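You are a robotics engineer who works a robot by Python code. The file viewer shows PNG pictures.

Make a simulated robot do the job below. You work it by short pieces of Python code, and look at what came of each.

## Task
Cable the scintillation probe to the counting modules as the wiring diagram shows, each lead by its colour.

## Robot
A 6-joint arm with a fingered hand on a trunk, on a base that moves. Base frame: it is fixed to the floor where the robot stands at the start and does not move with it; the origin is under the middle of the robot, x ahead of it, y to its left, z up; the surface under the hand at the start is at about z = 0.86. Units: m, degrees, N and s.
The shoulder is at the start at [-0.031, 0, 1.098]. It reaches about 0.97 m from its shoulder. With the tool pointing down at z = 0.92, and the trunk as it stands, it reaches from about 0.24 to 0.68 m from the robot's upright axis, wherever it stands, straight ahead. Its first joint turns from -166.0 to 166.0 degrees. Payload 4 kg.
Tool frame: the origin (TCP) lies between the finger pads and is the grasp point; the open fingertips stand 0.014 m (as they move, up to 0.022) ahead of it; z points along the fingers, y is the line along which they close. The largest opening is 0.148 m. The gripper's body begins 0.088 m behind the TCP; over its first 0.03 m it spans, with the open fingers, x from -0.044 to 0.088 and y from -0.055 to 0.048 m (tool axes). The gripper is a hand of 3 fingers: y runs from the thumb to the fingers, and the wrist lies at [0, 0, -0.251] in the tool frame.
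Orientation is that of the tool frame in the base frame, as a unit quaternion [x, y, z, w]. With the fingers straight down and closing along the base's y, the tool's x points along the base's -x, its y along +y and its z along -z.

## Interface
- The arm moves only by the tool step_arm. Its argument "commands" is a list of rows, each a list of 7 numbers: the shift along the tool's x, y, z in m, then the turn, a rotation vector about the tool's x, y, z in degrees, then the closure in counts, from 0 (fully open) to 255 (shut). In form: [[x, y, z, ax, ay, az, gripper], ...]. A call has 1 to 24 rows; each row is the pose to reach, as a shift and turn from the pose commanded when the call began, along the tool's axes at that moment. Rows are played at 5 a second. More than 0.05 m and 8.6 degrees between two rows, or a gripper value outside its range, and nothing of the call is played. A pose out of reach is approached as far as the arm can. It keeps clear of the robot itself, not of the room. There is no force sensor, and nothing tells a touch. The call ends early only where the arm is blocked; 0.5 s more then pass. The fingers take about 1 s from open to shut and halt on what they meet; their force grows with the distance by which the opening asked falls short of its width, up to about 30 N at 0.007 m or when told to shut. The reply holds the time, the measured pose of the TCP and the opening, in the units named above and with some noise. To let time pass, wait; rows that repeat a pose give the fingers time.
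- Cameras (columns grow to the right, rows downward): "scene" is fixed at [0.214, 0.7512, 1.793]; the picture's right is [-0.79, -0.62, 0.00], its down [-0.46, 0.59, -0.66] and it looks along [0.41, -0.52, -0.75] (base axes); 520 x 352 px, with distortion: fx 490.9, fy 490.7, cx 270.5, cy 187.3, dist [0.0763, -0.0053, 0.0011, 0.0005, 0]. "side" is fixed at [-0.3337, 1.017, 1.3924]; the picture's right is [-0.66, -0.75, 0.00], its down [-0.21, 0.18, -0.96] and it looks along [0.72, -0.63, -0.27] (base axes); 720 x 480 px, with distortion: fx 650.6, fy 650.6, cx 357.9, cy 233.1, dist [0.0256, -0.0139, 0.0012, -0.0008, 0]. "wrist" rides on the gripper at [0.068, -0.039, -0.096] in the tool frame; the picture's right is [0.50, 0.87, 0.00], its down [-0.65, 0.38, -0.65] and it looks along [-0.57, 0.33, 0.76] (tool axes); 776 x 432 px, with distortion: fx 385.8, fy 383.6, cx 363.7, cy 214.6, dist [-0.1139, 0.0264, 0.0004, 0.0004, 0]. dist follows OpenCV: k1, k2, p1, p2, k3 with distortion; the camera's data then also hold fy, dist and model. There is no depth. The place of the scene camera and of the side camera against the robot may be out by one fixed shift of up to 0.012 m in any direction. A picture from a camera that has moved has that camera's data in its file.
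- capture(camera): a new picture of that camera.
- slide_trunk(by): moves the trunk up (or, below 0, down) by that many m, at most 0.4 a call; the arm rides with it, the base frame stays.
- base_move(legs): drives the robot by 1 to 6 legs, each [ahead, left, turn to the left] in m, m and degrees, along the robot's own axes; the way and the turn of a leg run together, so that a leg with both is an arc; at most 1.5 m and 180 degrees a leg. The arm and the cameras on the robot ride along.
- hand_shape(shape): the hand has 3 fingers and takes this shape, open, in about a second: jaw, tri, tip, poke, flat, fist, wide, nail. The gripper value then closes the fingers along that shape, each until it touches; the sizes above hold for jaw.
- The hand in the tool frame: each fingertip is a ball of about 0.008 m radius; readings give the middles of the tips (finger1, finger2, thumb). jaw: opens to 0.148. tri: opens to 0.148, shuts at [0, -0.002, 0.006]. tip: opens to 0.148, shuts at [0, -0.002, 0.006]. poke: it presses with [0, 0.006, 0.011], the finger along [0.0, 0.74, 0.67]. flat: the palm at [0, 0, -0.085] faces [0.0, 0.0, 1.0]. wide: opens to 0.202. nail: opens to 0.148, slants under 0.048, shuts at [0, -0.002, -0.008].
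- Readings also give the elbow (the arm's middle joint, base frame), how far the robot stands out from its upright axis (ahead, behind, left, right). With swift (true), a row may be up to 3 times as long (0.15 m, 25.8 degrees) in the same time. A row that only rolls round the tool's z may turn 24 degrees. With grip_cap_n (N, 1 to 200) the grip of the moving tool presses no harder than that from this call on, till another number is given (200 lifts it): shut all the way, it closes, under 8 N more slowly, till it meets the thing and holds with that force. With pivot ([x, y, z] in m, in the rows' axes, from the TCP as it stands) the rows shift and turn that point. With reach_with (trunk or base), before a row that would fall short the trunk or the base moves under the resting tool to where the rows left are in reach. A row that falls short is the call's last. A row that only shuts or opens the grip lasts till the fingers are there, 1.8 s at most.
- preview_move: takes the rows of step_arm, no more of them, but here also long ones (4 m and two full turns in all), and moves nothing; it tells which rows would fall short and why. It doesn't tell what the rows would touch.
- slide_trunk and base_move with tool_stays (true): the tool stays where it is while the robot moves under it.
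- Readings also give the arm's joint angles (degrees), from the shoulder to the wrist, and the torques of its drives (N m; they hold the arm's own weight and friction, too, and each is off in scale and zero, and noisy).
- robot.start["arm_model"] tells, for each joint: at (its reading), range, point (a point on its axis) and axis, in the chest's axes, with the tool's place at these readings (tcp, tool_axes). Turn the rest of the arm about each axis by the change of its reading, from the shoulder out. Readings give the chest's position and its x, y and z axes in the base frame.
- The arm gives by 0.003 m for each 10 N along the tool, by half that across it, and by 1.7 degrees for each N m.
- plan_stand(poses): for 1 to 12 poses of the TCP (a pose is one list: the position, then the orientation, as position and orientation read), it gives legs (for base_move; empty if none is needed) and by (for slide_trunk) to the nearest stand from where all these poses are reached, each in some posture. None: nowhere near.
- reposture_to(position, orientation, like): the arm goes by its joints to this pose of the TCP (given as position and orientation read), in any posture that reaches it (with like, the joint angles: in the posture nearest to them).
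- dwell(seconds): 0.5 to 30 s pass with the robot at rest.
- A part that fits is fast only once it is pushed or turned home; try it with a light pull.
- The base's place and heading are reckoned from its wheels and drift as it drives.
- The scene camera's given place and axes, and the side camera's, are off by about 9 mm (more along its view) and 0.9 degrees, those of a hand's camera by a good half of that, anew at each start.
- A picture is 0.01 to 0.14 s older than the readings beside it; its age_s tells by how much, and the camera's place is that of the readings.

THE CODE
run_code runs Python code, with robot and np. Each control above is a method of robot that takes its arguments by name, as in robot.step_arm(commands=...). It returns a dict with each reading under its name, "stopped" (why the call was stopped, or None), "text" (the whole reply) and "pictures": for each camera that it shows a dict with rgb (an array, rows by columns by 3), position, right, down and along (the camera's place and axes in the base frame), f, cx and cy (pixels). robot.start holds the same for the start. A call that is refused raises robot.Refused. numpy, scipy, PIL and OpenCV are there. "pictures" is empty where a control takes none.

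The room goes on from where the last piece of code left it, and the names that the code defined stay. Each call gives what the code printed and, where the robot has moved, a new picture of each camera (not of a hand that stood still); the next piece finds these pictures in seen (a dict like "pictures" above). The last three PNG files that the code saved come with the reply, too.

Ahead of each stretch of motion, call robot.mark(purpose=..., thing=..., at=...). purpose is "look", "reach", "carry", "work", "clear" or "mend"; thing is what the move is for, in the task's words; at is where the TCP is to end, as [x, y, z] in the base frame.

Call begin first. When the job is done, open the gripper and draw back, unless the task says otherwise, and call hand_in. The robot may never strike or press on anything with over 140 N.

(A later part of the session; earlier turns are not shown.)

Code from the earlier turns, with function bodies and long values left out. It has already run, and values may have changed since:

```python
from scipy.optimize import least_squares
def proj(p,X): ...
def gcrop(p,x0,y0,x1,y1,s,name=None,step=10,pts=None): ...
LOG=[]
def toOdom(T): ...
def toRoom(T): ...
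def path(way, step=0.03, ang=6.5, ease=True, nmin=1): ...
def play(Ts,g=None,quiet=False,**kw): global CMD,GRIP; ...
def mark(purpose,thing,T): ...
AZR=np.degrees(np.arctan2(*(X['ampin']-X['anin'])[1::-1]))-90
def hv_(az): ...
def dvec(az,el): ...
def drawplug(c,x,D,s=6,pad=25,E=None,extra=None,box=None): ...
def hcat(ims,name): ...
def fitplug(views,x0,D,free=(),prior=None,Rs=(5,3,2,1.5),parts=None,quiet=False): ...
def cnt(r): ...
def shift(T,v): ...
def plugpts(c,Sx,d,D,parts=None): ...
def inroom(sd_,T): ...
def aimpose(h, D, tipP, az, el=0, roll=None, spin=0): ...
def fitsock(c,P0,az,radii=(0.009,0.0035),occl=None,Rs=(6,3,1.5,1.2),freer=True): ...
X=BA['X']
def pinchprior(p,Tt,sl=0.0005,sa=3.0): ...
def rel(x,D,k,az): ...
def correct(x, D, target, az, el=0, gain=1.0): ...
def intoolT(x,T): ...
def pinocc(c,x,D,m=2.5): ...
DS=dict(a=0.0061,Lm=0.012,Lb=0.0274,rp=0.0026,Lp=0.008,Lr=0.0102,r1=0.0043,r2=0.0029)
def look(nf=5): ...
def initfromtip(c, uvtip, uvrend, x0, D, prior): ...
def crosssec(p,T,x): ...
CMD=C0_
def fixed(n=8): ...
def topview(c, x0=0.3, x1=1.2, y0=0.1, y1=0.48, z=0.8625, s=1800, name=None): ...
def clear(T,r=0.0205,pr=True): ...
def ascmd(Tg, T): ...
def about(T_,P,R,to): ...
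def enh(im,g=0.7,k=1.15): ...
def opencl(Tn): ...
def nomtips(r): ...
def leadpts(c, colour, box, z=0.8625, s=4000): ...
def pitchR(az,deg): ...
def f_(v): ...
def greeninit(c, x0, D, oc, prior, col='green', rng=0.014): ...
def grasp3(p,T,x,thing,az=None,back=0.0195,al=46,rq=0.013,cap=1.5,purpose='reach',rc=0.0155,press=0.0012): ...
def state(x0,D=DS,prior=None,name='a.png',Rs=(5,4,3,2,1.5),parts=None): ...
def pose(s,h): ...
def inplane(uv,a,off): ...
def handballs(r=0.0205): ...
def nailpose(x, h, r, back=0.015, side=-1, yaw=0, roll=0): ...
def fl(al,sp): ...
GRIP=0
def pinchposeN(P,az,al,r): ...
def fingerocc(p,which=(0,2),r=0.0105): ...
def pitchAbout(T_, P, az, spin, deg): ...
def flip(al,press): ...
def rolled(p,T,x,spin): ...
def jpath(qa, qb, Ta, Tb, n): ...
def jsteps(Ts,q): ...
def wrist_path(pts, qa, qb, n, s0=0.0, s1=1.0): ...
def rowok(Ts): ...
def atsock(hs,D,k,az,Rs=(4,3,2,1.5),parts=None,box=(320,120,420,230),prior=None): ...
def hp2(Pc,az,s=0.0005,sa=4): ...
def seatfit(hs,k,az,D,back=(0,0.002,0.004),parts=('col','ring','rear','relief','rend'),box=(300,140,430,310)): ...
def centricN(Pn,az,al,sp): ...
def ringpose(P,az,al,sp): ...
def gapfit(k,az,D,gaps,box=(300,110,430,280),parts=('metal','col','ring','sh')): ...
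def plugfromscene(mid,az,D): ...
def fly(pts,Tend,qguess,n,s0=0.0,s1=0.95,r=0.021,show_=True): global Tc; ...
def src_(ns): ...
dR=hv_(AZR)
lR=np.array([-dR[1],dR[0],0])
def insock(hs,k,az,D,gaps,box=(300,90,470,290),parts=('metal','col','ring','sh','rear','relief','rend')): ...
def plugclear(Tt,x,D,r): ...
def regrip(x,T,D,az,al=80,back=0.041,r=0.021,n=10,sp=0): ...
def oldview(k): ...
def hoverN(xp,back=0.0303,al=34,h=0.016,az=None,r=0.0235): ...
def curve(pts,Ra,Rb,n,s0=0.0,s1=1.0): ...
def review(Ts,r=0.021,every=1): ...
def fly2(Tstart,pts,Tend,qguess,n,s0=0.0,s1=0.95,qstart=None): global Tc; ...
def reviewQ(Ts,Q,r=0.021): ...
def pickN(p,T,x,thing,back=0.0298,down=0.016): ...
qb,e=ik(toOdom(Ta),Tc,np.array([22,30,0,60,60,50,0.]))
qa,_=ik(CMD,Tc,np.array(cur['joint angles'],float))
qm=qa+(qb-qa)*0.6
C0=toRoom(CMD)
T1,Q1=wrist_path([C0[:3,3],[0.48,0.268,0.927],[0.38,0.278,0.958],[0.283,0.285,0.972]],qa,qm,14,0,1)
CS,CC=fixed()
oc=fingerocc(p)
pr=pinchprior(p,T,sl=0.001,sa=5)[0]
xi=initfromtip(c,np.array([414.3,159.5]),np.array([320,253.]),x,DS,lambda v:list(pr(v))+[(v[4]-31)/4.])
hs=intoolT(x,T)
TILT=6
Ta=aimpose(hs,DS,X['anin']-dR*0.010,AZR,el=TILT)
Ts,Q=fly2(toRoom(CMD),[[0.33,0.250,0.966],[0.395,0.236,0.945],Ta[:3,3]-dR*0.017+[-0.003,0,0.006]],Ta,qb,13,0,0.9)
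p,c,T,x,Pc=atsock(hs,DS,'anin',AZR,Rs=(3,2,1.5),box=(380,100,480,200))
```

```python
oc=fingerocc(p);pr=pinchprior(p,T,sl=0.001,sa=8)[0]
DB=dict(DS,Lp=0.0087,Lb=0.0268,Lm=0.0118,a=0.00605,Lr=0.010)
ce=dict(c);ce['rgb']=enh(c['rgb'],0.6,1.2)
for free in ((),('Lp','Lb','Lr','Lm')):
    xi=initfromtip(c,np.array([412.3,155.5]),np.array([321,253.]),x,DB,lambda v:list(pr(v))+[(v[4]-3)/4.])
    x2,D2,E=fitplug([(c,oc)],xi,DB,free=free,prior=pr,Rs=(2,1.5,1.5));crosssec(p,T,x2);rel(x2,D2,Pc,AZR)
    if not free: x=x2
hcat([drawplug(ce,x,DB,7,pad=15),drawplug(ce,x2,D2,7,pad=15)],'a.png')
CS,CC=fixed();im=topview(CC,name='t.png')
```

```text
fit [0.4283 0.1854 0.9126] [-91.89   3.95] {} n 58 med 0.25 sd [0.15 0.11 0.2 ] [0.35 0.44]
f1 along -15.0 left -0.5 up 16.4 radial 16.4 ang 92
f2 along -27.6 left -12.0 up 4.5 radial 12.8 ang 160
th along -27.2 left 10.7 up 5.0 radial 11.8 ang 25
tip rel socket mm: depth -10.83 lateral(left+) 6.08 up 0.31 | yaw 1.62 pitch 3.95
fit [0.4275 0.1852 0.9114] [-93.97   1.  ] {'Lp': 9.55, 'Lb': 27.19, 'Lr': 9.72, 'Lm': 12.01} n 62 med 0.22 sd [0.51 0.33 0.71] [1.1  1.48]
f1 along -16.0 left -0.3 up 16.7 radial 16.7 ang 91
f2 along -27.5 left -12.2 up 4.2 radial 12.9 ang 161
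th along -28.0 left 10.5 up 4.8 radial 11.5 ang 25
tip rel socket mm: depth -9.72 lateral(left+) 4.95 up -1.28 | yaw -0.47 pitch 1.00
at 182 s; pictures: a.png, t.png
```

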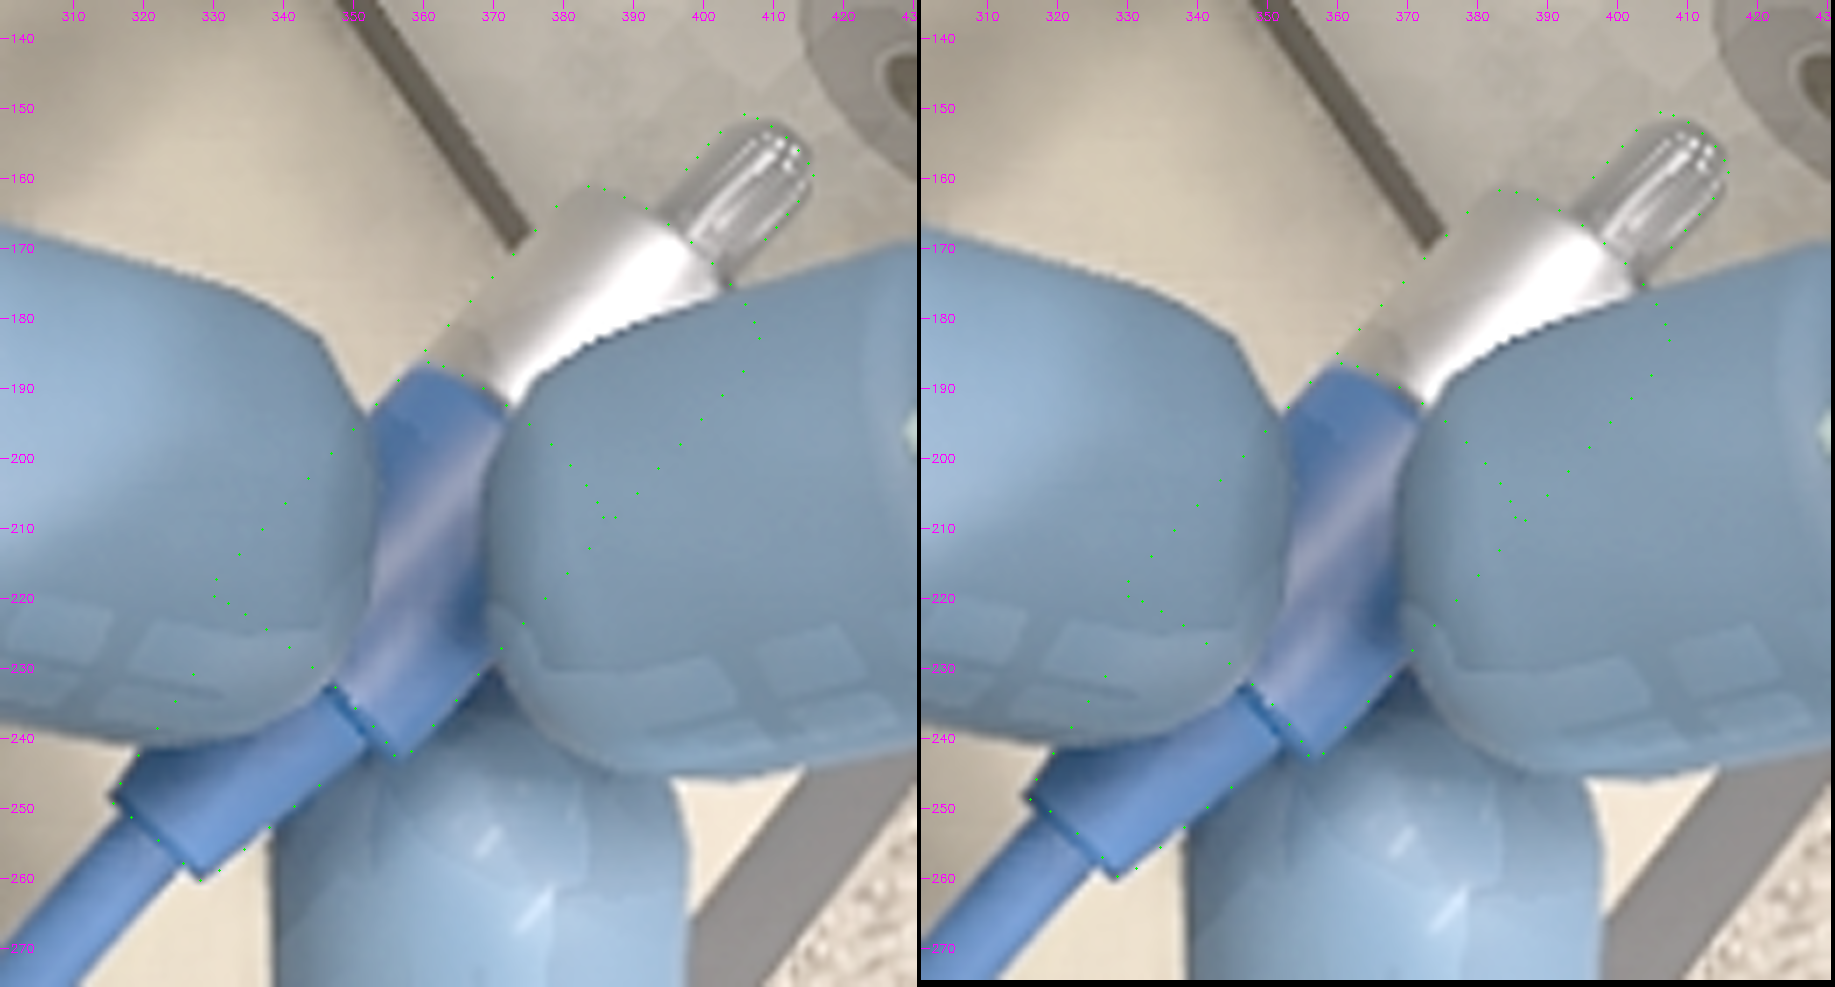

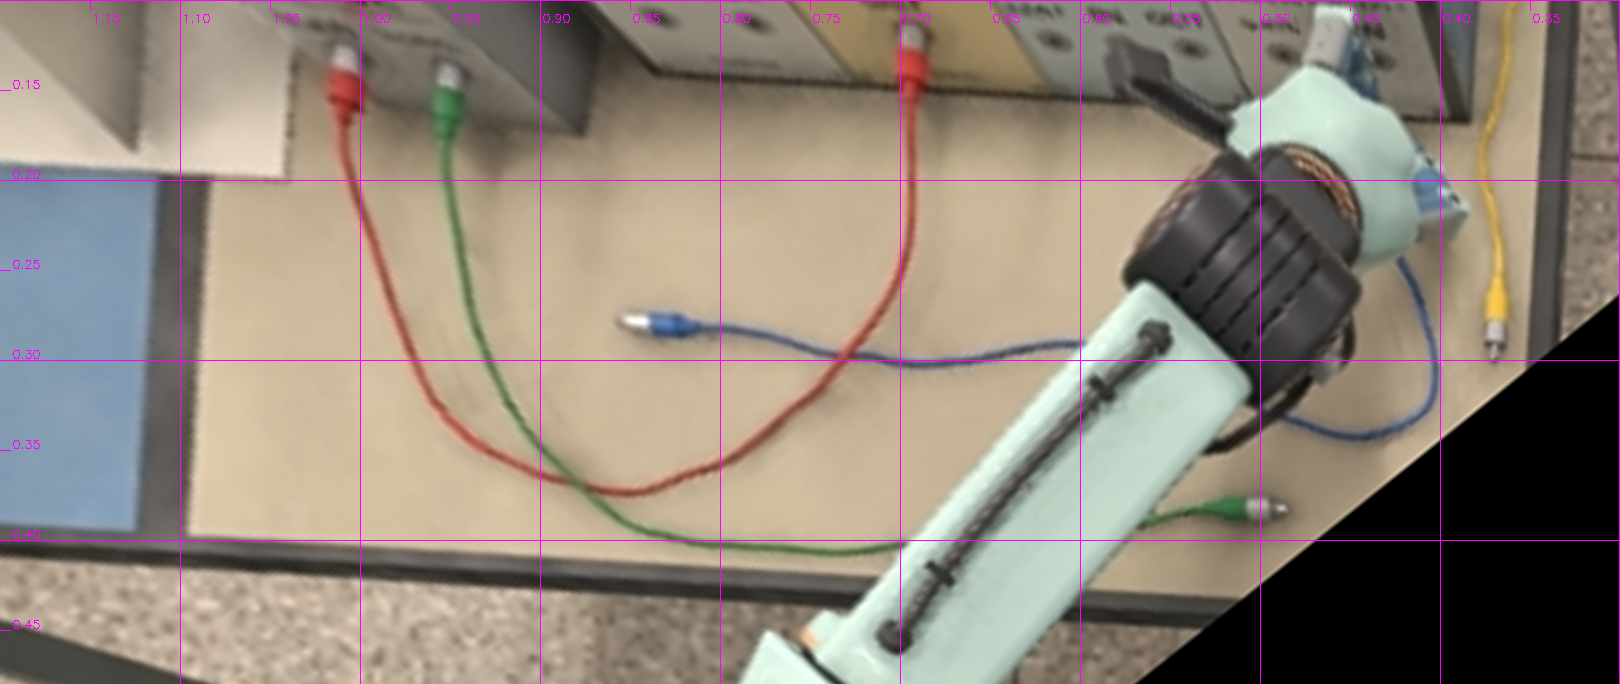

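```python
DB=dict(DS,Lp=0.009,Lb=0.0271,Lm=0.012,a=0.00605,Lr=0.0098)
x,_,E=fitplug([(c,oc)],x,DB,prior=pinchprior(p,T,sl=0.0005,sa=3)[0],Rs=(2,1.5,1.5));crosssec(p,T,x);rel(x,DB,Pc,AZR)
hs=intoolT(x,T)
Tn=correct(x,DB,Pc-dR*0.001,AZR,el=4.5);clear(Tn,0.0108)
mark('carry','blue lead, near plug, to ANALYSER IN',Tn)
r=play(path([Tn],step=0.006,nmin=2))
p,c,T,x,Pc=atsock(hs,DB,'anin',AZR,Rs=(2,1.5,1.5),box=(370,110,450,200),prior=None)
```

```text
fit [0.428  0.1854 0.9121] [-92.66   2.77] {} n 59 med 0.22 sd [0.13 0.1  0.18] [0.32 0.39]
f1 along -15.3 left -0.4 up 16.5 radial 16.6 ang 91
f2 along -27.5 left -12.0 up 4.4 radial 12.8 ang 160
th along -27.4 left 10.6 up 5.0 radial 11.7 ang 25
tip rel socket mm: depth -10.52 lateral(left+) 5.64 up -0.35 | yaw 0.84 pitch 2.77
{'rack': (9.6, 51.4), 'card': (21.4, 54.8)}
stopped None
clock 182.9
grip_width 0.0111
fingertips [[0.0092, 0.0056, -0.0095], [-0.0115, 0.0074, -0.0083], [-0.0001, -0.0122, -0.0089]]
joint angles [39.1, 41.2, 0.0, 38.9, 40.7, 53.5, 13.4]
joint torques [1.65, -28.06, 1.01, -6.42, 0.63, -0.54, -0.11]
chest position [0.8359, 0.9004, 0.8667]
TCP room [0.4211 0.1922 0.9141] err mm(room axes) [-0.1325 -0.9734 -0.4975] deg [-0.0027  0.227   0.2693]
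fit [0.4205 0.1769 0.9114] [-94.06   4.15] {} n 57 med 0.28 sd [0.15 0.12 0.2 ] [0.37 0.46]
f1 along -15.4 left -0.5 up 16.4 radial 16.4 ang 92
f2 along -27.3 left -12.3 up 4.0 radial 12.9 ang 162
th along -27.5 left 10.4 up 4.7 radial 11.4 ang 24
socket [412.0399 153.457 ] [-3.2076 -1.6951  8.935   2.8553] 0.09622761272042434
tip rel socket mm: depth -1.58 lateral(left+) -0.16 up -0.21 | yaw -0.55 pitch 4.15
T-CMD [ 0.2909  0.8122 -2.371 ]
at 183 s; pictures: scene, wrist, side, a.png
```

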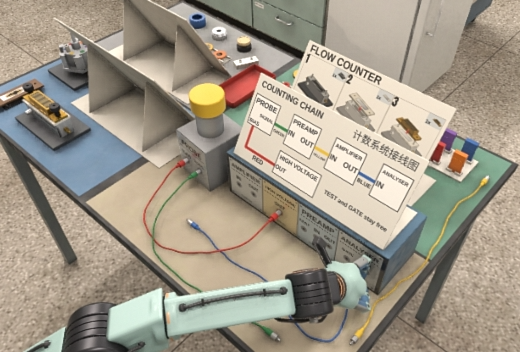

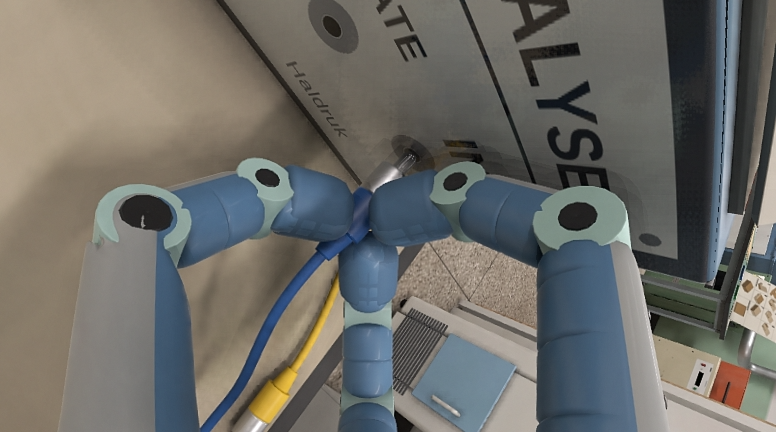

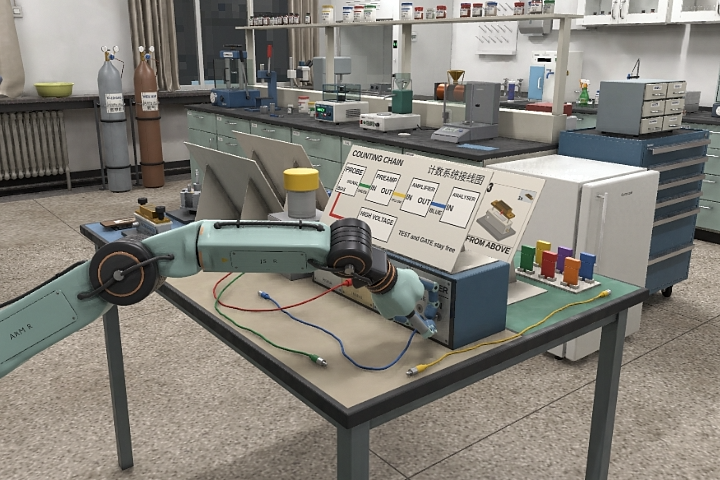

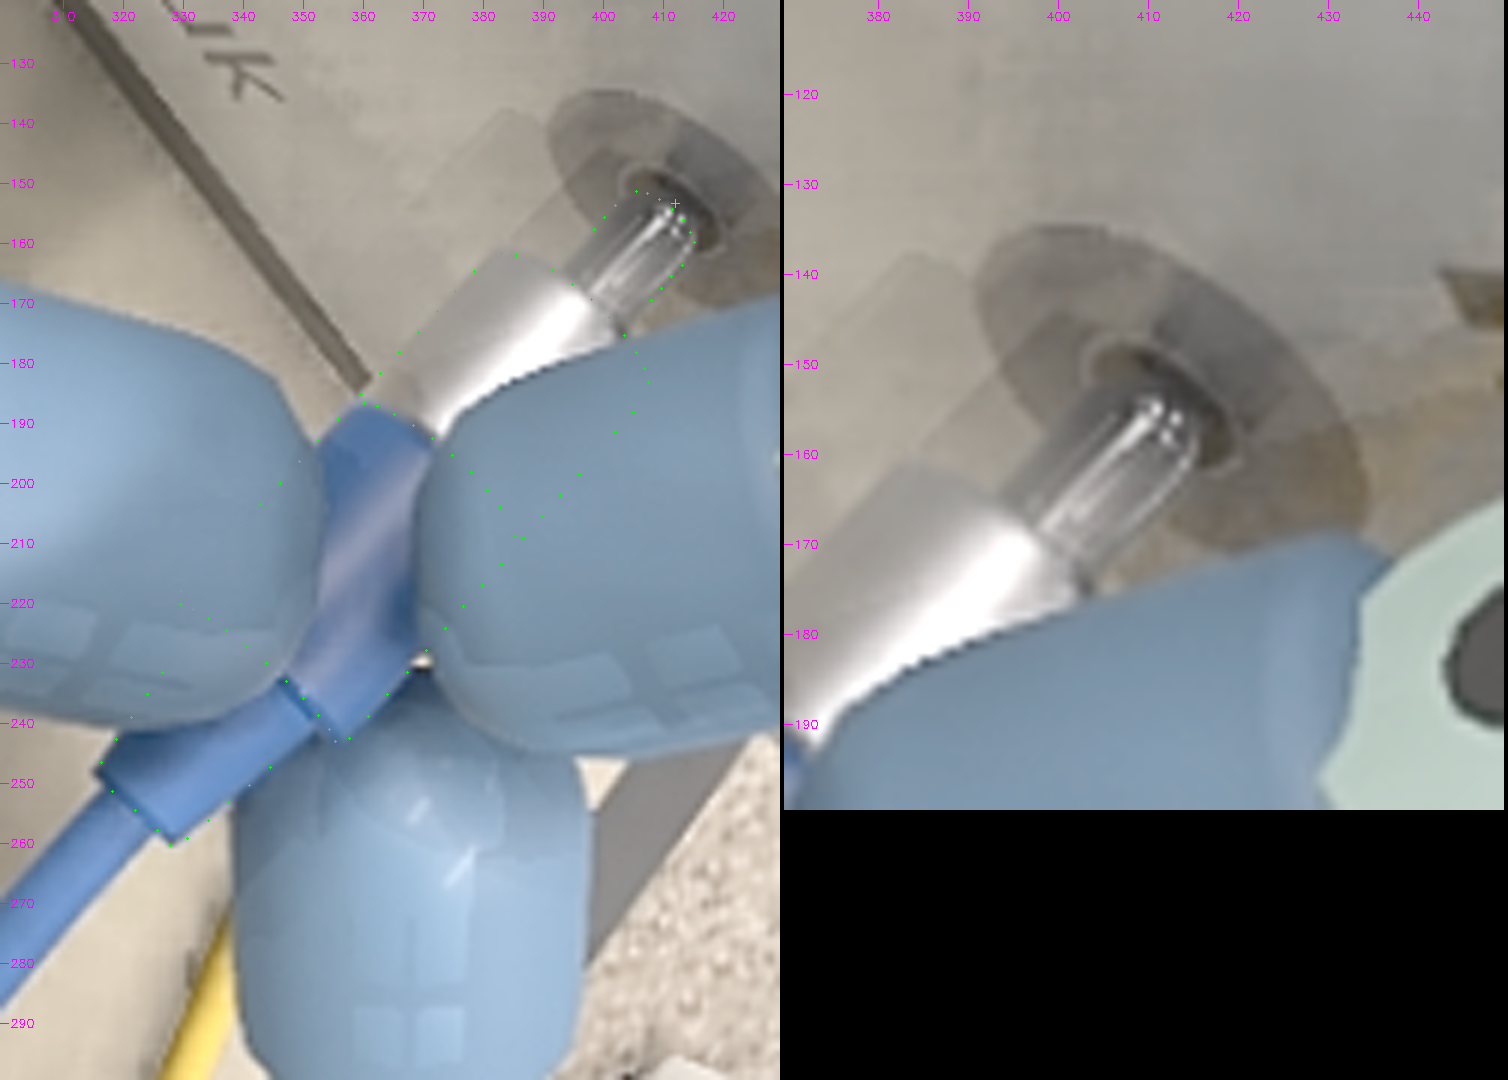

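```python
hs=intoolT(x,T)
C0=shift(toRoom(CMD),lR*0.0001+[0,0,0.0001])
Tn=shift(C0,dR*0.008+[0,0,0.0012])
mark('work','blue lead, plug into ANALYSER IN',Tn)
r=play([toOdom(shift(C0,dR*s+[0,0,z])) for s,z in ((0.002,0),(0.004,0.0002),(0.006,0.0007),(0.008,0.0012))],[GRIP,cnt(0.0095),cnt(0.009),cnt(0.009)],grip_cap_n=9)
p,c,T,x,Pc=insock(hs,'anin',AZR,DB,(0,0.002,0.004),box=(300,120,450,280))
```

```text
stopped None
clock 184.1
grip_width 0.0103
fingertips [[0.0053, 0.0035, -0.0123], [-0.0115, 0.0074, -0.0083], [0.0, -0.0138, -0.0075]]
joint angles [38.7, 43.8, 0.0, 33.7, 39.1, 55.3, 15.9]
joint torques [0.21, -28.83, 1.04, -7.43, 0.99, -0.97, -0.01]
chest position [0.8359, 0.9006, 0.8667]
TCP room [0.421  0.1845 0.9149] err mm(room axes) [ 0.1555 -0.6978 -0.9975] deg [-0.0027  0.227   0.2693]
socket [396.3267 167.908 ] [-2.4222 -0.0573  9.0053] 0.03072512495933466
score 38
tip rel socket mm: depth 1.61 lateral(left+) -0.73 up -1.08 | yaw -1.67 pitch 0.11
f1 along -16.6 left -1.3 up 15.1 radial 15.2 ang 95
f2 along -22.4 left -13.0 up 3.2 radial 13.4 ang 166
th along -22.5 left 11.1 up 2.4 radial 11.3 ang 12
gap mm 7.4 T-CMD [ 0.2197  0.7227 -1.1407]
at 184 s; pictures: scene, wrist, side, a.png
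```

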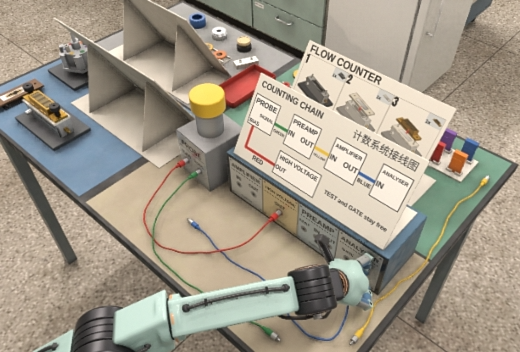

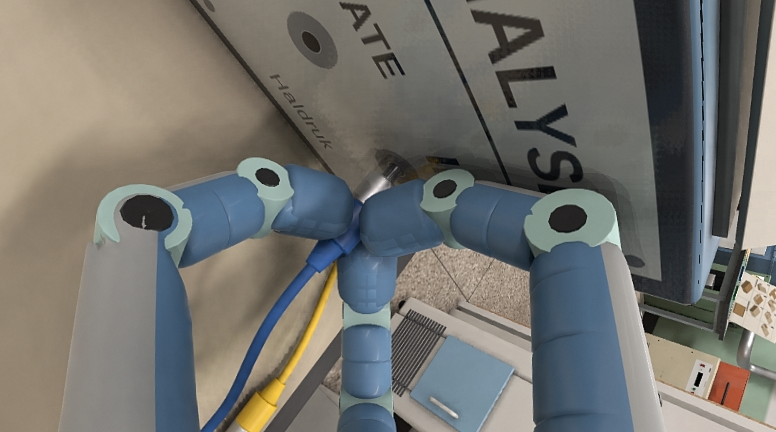

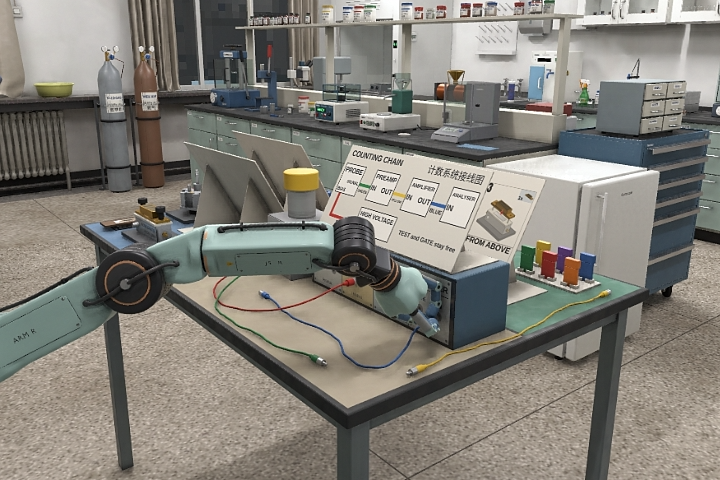

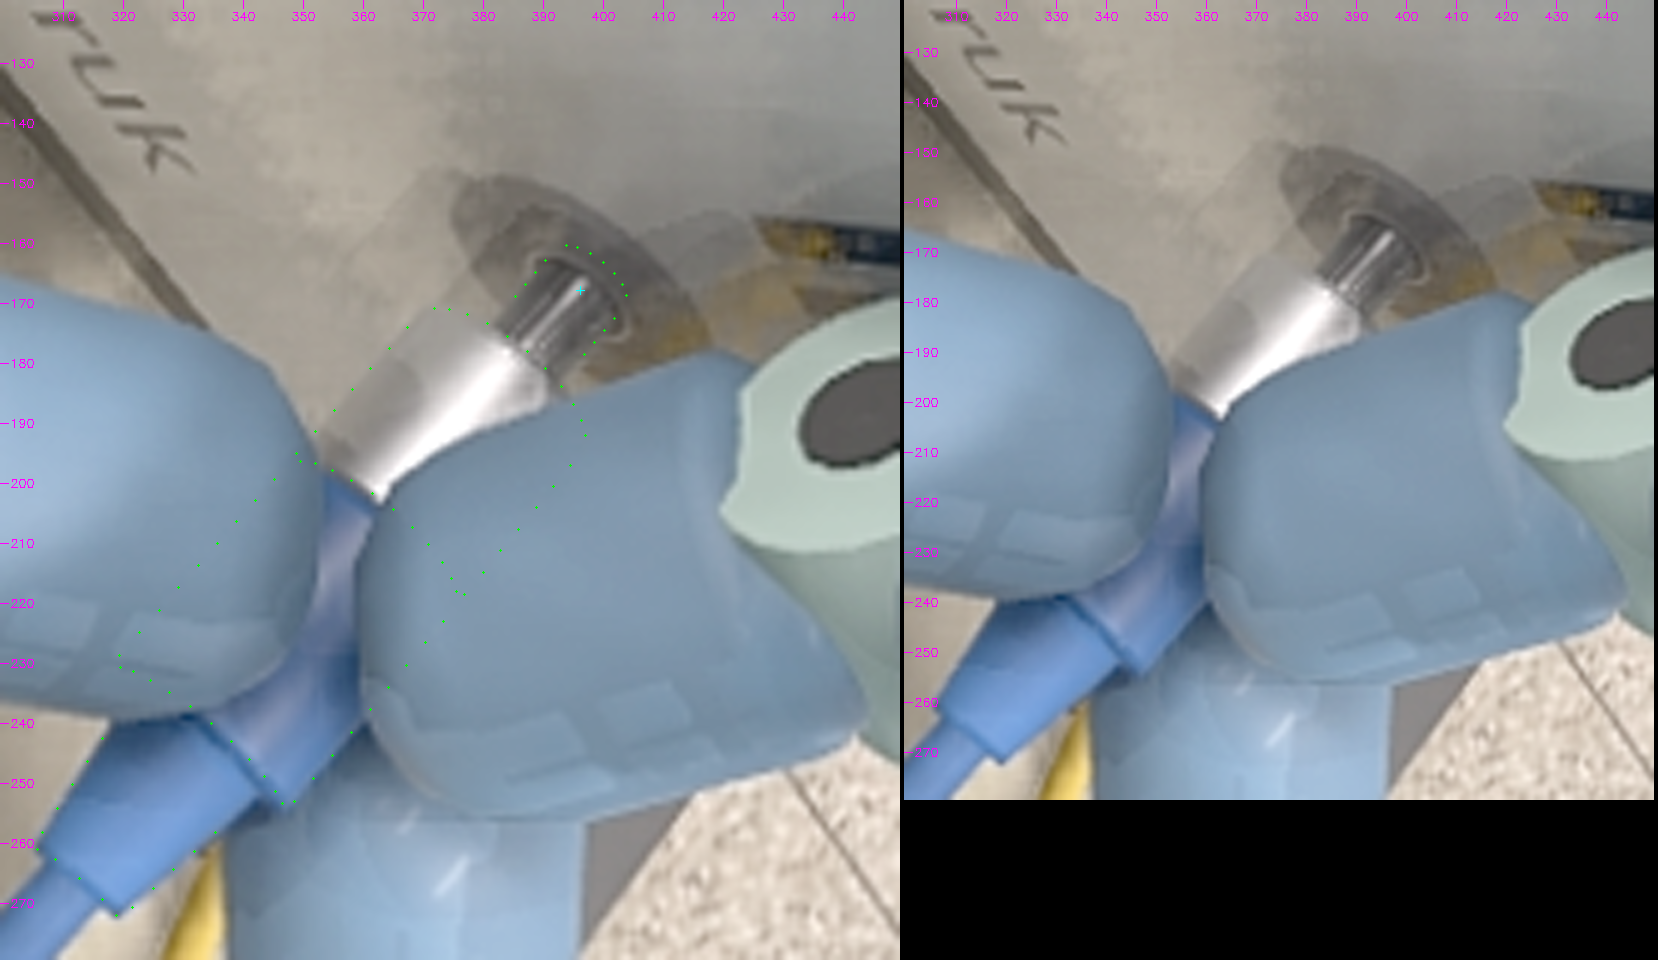

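```python
hs=intoolT(x,T)
def pivotpush(T,x,back,az,steps):
    # tilt the hand back about the nails' contact on the plug's axis while going ahead; steps: (deg, ahead, up)
    C0=toRoom(CMD);Pv=x[:3]-dvec(x[3],x[4])*back+(C0[:3,3]-T[:3,3])
    return [about(C0,Pv,pitchR(az,-a),Pv+hv_(az)*s+[0,0,u]) for a,s,u in steps]
W=pivotpush(T,x,0.0175,AZR,[(0,0.0003,0),(3,0.0012,0),(7,0.0024,0),(11,0.0037,0),(15,0.005,0)])
for t in W: clear(t,0.0105)
mark('work','blue lead, plug into ANALYSER IN',W[-1])
xold=x.copy()
r=play([toOdom(t) for t in W],cnt(0.0082),grip_cap_n=20)
def insock2(x0,k,az,D,adv,box=(300,120,450,280),parts=('metal','col','ring','sh','rear','relief','rend')):
    p,c,T=look(2);p,c,T=look(12);oc=fingerocc(p);ce=dict(c);ce['rgb']=enh(c['rgb'],0.6,1.2)
    xm=x0.copy();xm[:3]+=hv_(az)*np.mean(adv);po=pinocc(c,xm,D)
    Pc,uv,xx,m=fitsock(c,X[k],az,radii=(0.009,),occl=lambda q:po(q)|oc(q),freer=False);print('socket',uv,xx*1000,m);best=None;pp=pinchprior(p,T,sl=0.001,sa=20)[0]
    g0=-(x0[:3]-X[k])@hv_(az)
    for b in adv:
        for pt in (-3,0,3):
            xi=np.r_[Pc-dvec(az,pt)*(g0-b),az,pt];x,_,E=fitplug([(c,oc)],xi,D,prior=lambda v:hp2(Pc,az,0.0005,3)(v)+list(pp(v)),Rs=(3,2,1.5),parts=parts,quiet=True)
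            sc=sum(((np.abs(((proj(c,P)-e)*n).sum(1))<0.7)&ok).sum() for (t,P),(e,n,ok) in zip(plugpts(c,x[:3],dvec(x[3],x[4]),D,parts),E[0]))
            if best is None or sc>best[0]: best=(sc,x)
    x=best[1];print('score',best[0]);rel(x,D,Pc,az);crosssec(p,T,x);print('gap mm %.1f'%(-(x[:3]-Pc)@hv_(az)*1e3),'T-CMD',(T[:3,3]-toRoom(CMD)[:3,3])*1000)
    hcat([drawplug(ce,x,D,6,box=box,extra=[uv]),gcrop(ce,*box,6)],'a.png');return p,c,T,x,Pc
p,c,T,x,Pc=insock2(xold,'anin',AZR,DB,(0,0.002,0.004))
```

```text
{'rack': (1.5, 43.7), 'card': (13.6, 46.5)}
{'rack': (2.4, 47.3), 'card': (15.9, 50.8)}
{'rack': (3.8, 52.2), 'card': (19.3, 56.3)}
{'rack': (5.0, 56.8), 'card': (22.8, 61.5)}
{'rack': (6.3, 61.4)}
stopped None
clock 185.6
grip_width 0.0085
fingertips [[0.002, 0.0011, -0.0166], [-0.0123, 0.0067, -0.0094], [0.0004, -0.0141, -0.0064]]
joint angles [40.0, 35.7, 0.0, 58.0, 70.2, 38.8, -15.4]
joint torques [-1.41, -30.3, 1.1, -9.88, 1.9, -0.81, 0.01]
chest position [0.8345, 0.9003, 0.8675]
TCP room [0.4197 0.1834 0.9162] err mm(room axes) [-0.9281  2.52   -0.9939] deg [-0.1813 -0.137   0.3803]
socket [381.7283 170.1814] [-1.8133  0.4701  9.0062] 0.02132391100167937
score 30
tip rel socket mm: depth 1.88 lateral(left+) 1.17 up 0.15 | yaw 1.79 pitch 3.16
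f1 along -24.0 left -1.1 up 13.4 radial 13.5 ang 95
f2 along -23.7 left -13.0 up 1.4 radial 13.1 ang 174
th along -19.6 left 11.2 up 0.5 radial 11.2 ang 2
gap mm 7.1 T-CMD [ 0.7111  3.8098 -1.1772]
at 186 s; pictures: scene, wrist, side, a.png
```

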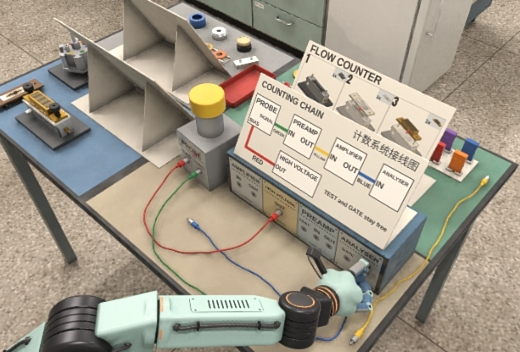

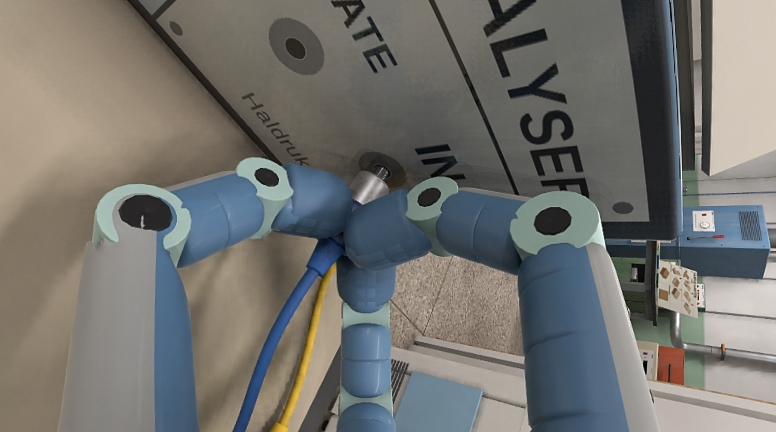

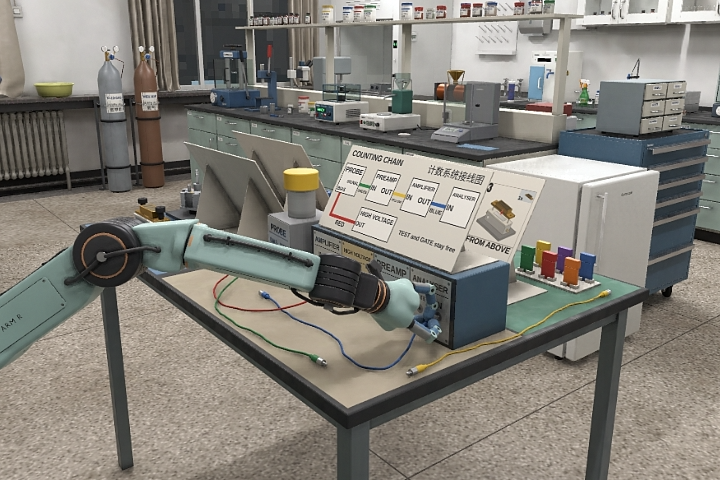

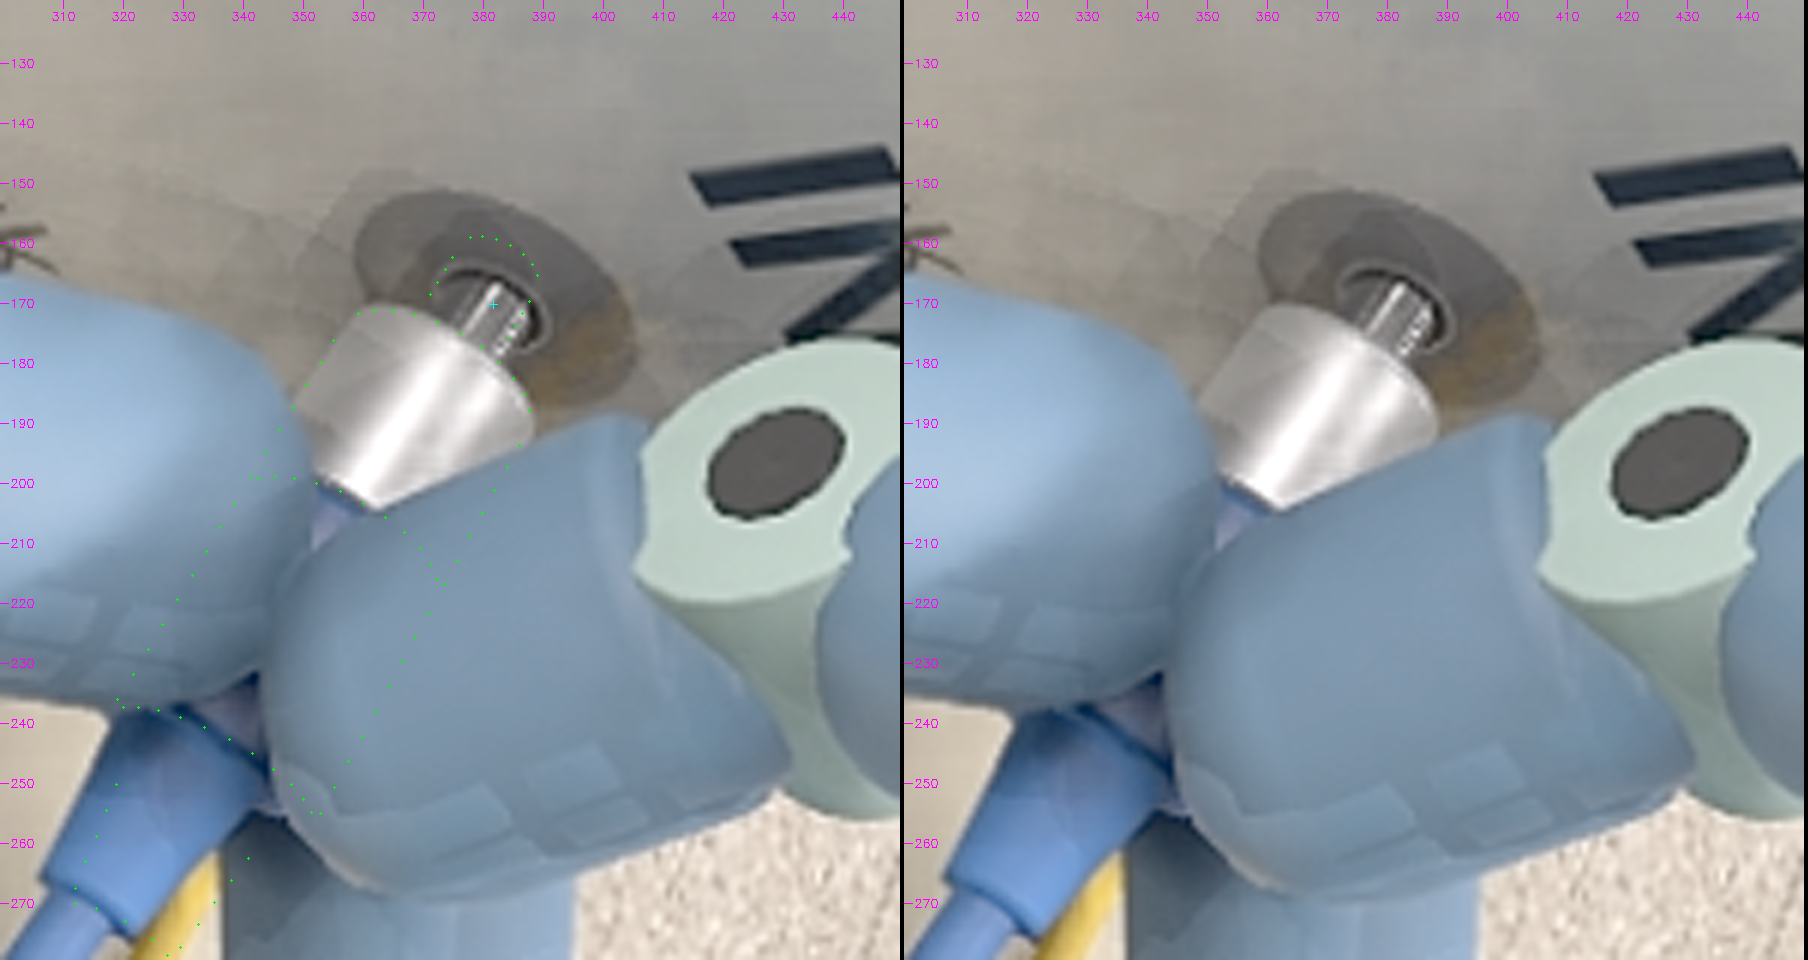

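```python
oc=fingerocc(p);ce=dict(c);ce['rgb']=enh(c['rgb'],0.6,1.2);pp=pinchprior(p,T,sl=0.001,sa=20)[0]
def f(v):
    d=dvec(v[3],v[4]);q=proj(c,[v[:3],v[:3]-d*(DB['Lb']+DB['Lr'])]);return np.r_[q[0]-[372.5,180.5],q[1]-[315.5,270.5],hp2(Pc,AZR,0.0005,10)(v),pp(v)]
xi=least_squares(f,x,x_scale=[1e-3]*3+[1,1]).x;print(xi,f(xi))
x,_,E=fitplug([(c,lambda q:np.zeros(len(q),bool))],xi,DB,prior=lambda v:f(v)[2:],Rs=(1.5,1.5),parts=('metal','sh'))
rel(x,DB,Pc,AZR);crosssec(p,T,x)
hcat([drawplug(ce,x,DB,7,box=(295,140,420,290))],'a.png')
print(len(LOG),type(LOG[-1]),LOG[-1].keys() if isinstance(LOG[-1],dict) else None)
```

```text
[  0.4218   0.1716   0.9133 -91.2513   8.2491] [ 0.5462  0.5915  0.0404 -0.1685  0.7872 -0.5625  0.2255  0.8249 -0.1664 -0.4887]
fit [0.4215 0.1717 0.9131] [-90.46   9.83] {} n 30 med 0.12 sd [0.26 0.36 0.3 ] [1.33 1.68]
tip rel socket mm: depth 3.43 lateral(left+) 0.36 up 0.21 | yaw 3.04 pitch 9.83
f1 along -23.8 left 0.6 up 17.4 radial 17.4 ang 88
f2 along -25.1 left -11.4 up 5.4 radial 12.6 ang 155
th along -20.6 left 12.7 up 3.9 radial 13.3 ang 17
94 <class 'dict'> dict_keys(['stopped', 'text', 'clock', 'position', 'orientation', 'grip_width', 'shape', 'fingertips', 'joint angles', 'joint torques', 'elbow', "joints allow a turn about the tool's z of", 'trunk travel left (down, up)', 'robot x, y, heading', 'stands out', 'chest position', 'chest axes'])
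at 186 s; pictures: a.png
```

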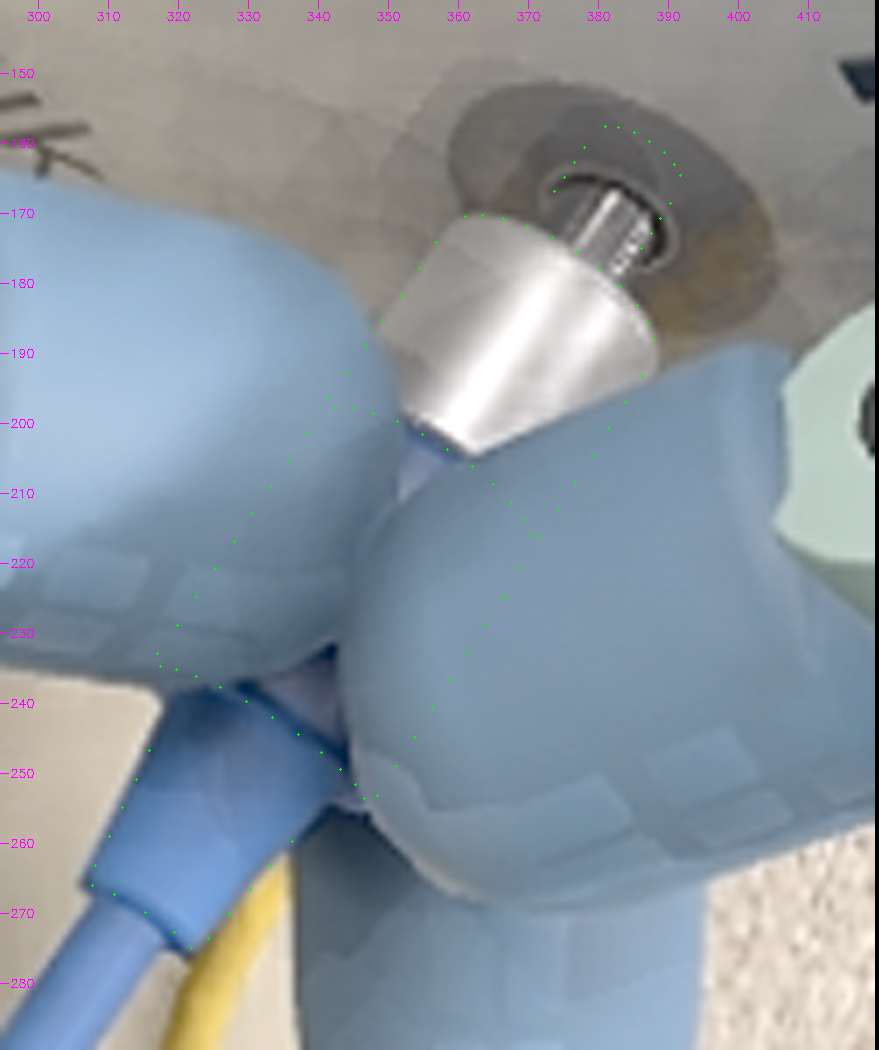

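```python
xold=x.copy();C0=toRoom(CMD)
W=[shift(C0,dR*0.001+lR*0.0005+[0,0,0.002]),shift(C0,dR*0.0025+lR*0.001+[0,0,0.004])]
r=play([toOdom(t) for t in W])
def insock3(x0,k,az,D,adv,pts=(-4,0,4,8),box=(295,130,430,290),parts=('metal','col','ring','sh','rear','relief','rend'),rad=0.008):
    p,c,T=look(2);p,c,T=look(12);oc=fingerocc(p,r=rad);ce=dict(c);ce['rgb']=enh(c['rgb'],0.6,1.2)
    xm=x0.copy();xm[:3]+=hv_(az)*np.mean(adv);po=pinocc(c,xm,D)
    Pc,uv,xx,m=fitsock(c,X[k],az,radii=(0.009,),occl=lambda q:po(q)|oc(q),freer=False);print('socket',uv,xx*1000,m);best=[];pp=pinchprior(p,T,sl=0.001,sa=20)[0]
    g0=-(x0[:3]-X[k])@hv_(az)
    for b in adv:
        for pt in pts:
            xi=np.r_[Pc-dvec(az,pt)*(g0-b),az,pt];x,_,E=fitplug([(c,oc)],xi,D,prior=lambda v:hp2(Pc,az,0.0005,7)(v)+list(pp(v)),Rs=(3,2,1.5),parts=parts,quiet=True)
            sc=sum(((np.abs(((proj(c,P)-e)*n).sum(1))<0.7)&ok).sum() for (t,P),(e,n,ok) in zip(plugpts(c,x[:3],dvec(x[3],x[4]),D,parts),E[0]))
            best.append((int(sc),*x))
    best.sort(reverse=True);x=np.array(best[0][1:]);print('scores',[b[0] for b in best[:5]]);rel(x,D,Pc,az);crosssec(p,T,x);print('gap mm %.1f'%(-(x[:3]-Pc)@hv_(az)*1e3),'T-CMD',(T[:3,3]-toRoom(CMD)[:3,3])*1000)
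    hcat([drawplug(ce,x,D,6,box=box,extra=[uv]),gcrop(ce,*box,6)],'a.png');return p,c,T,x,Pc
p,c,T,x,Pc=insock3(xold,'anin',AZR,DB,(0,0.002,0.004))
```

```text
stopped None
clock 186.4
grip_width 0.0085
fingertips [[0.0069, 0.0031, -0.0088], [-0.0109, 0.009, -0.0098], [-0.0011, -0.0128, -0.0083]]
joint angles [39.8, 35.7, 0.0, 57.2, 69.4, 38.9, -14.2]
joint torques [-2.01, -29.13, 0.97, -8.54, 1.64, -0.39, -0.09]
chest position [0.8343, 0.9004, 0.8675]
TCP room [0.4195 0.1821 0.92  ] err mm(room axes) [-1.9059  3.7679 -1.1939] deg [-0.1813 -0.137   0.3803]
socket [366.6968 168.9655] [ 0.464  -0.0593  8.9918] 0.2616633704488013
scores [27, 20, 20, 19, 19]
tip rel socket mm: depth 9.03 lateral(left+) 1.56 up 1.37 | yaw 7.07 pitch 11.67
f1 along -17.6 left -0.9 up 21.3 radial 21.3 ang 92
f2 along -28.4 left -13.6 up 12.7 radial 18.6 ang 137
th along -25.4 left 9.9 up 9.5 radial 13.7 ang 44
gap mm -0.3 T-CMD [-0.5944  4.9415 -1.3798]
at 186 s; pictures: scene, wrist, side, a.png
```

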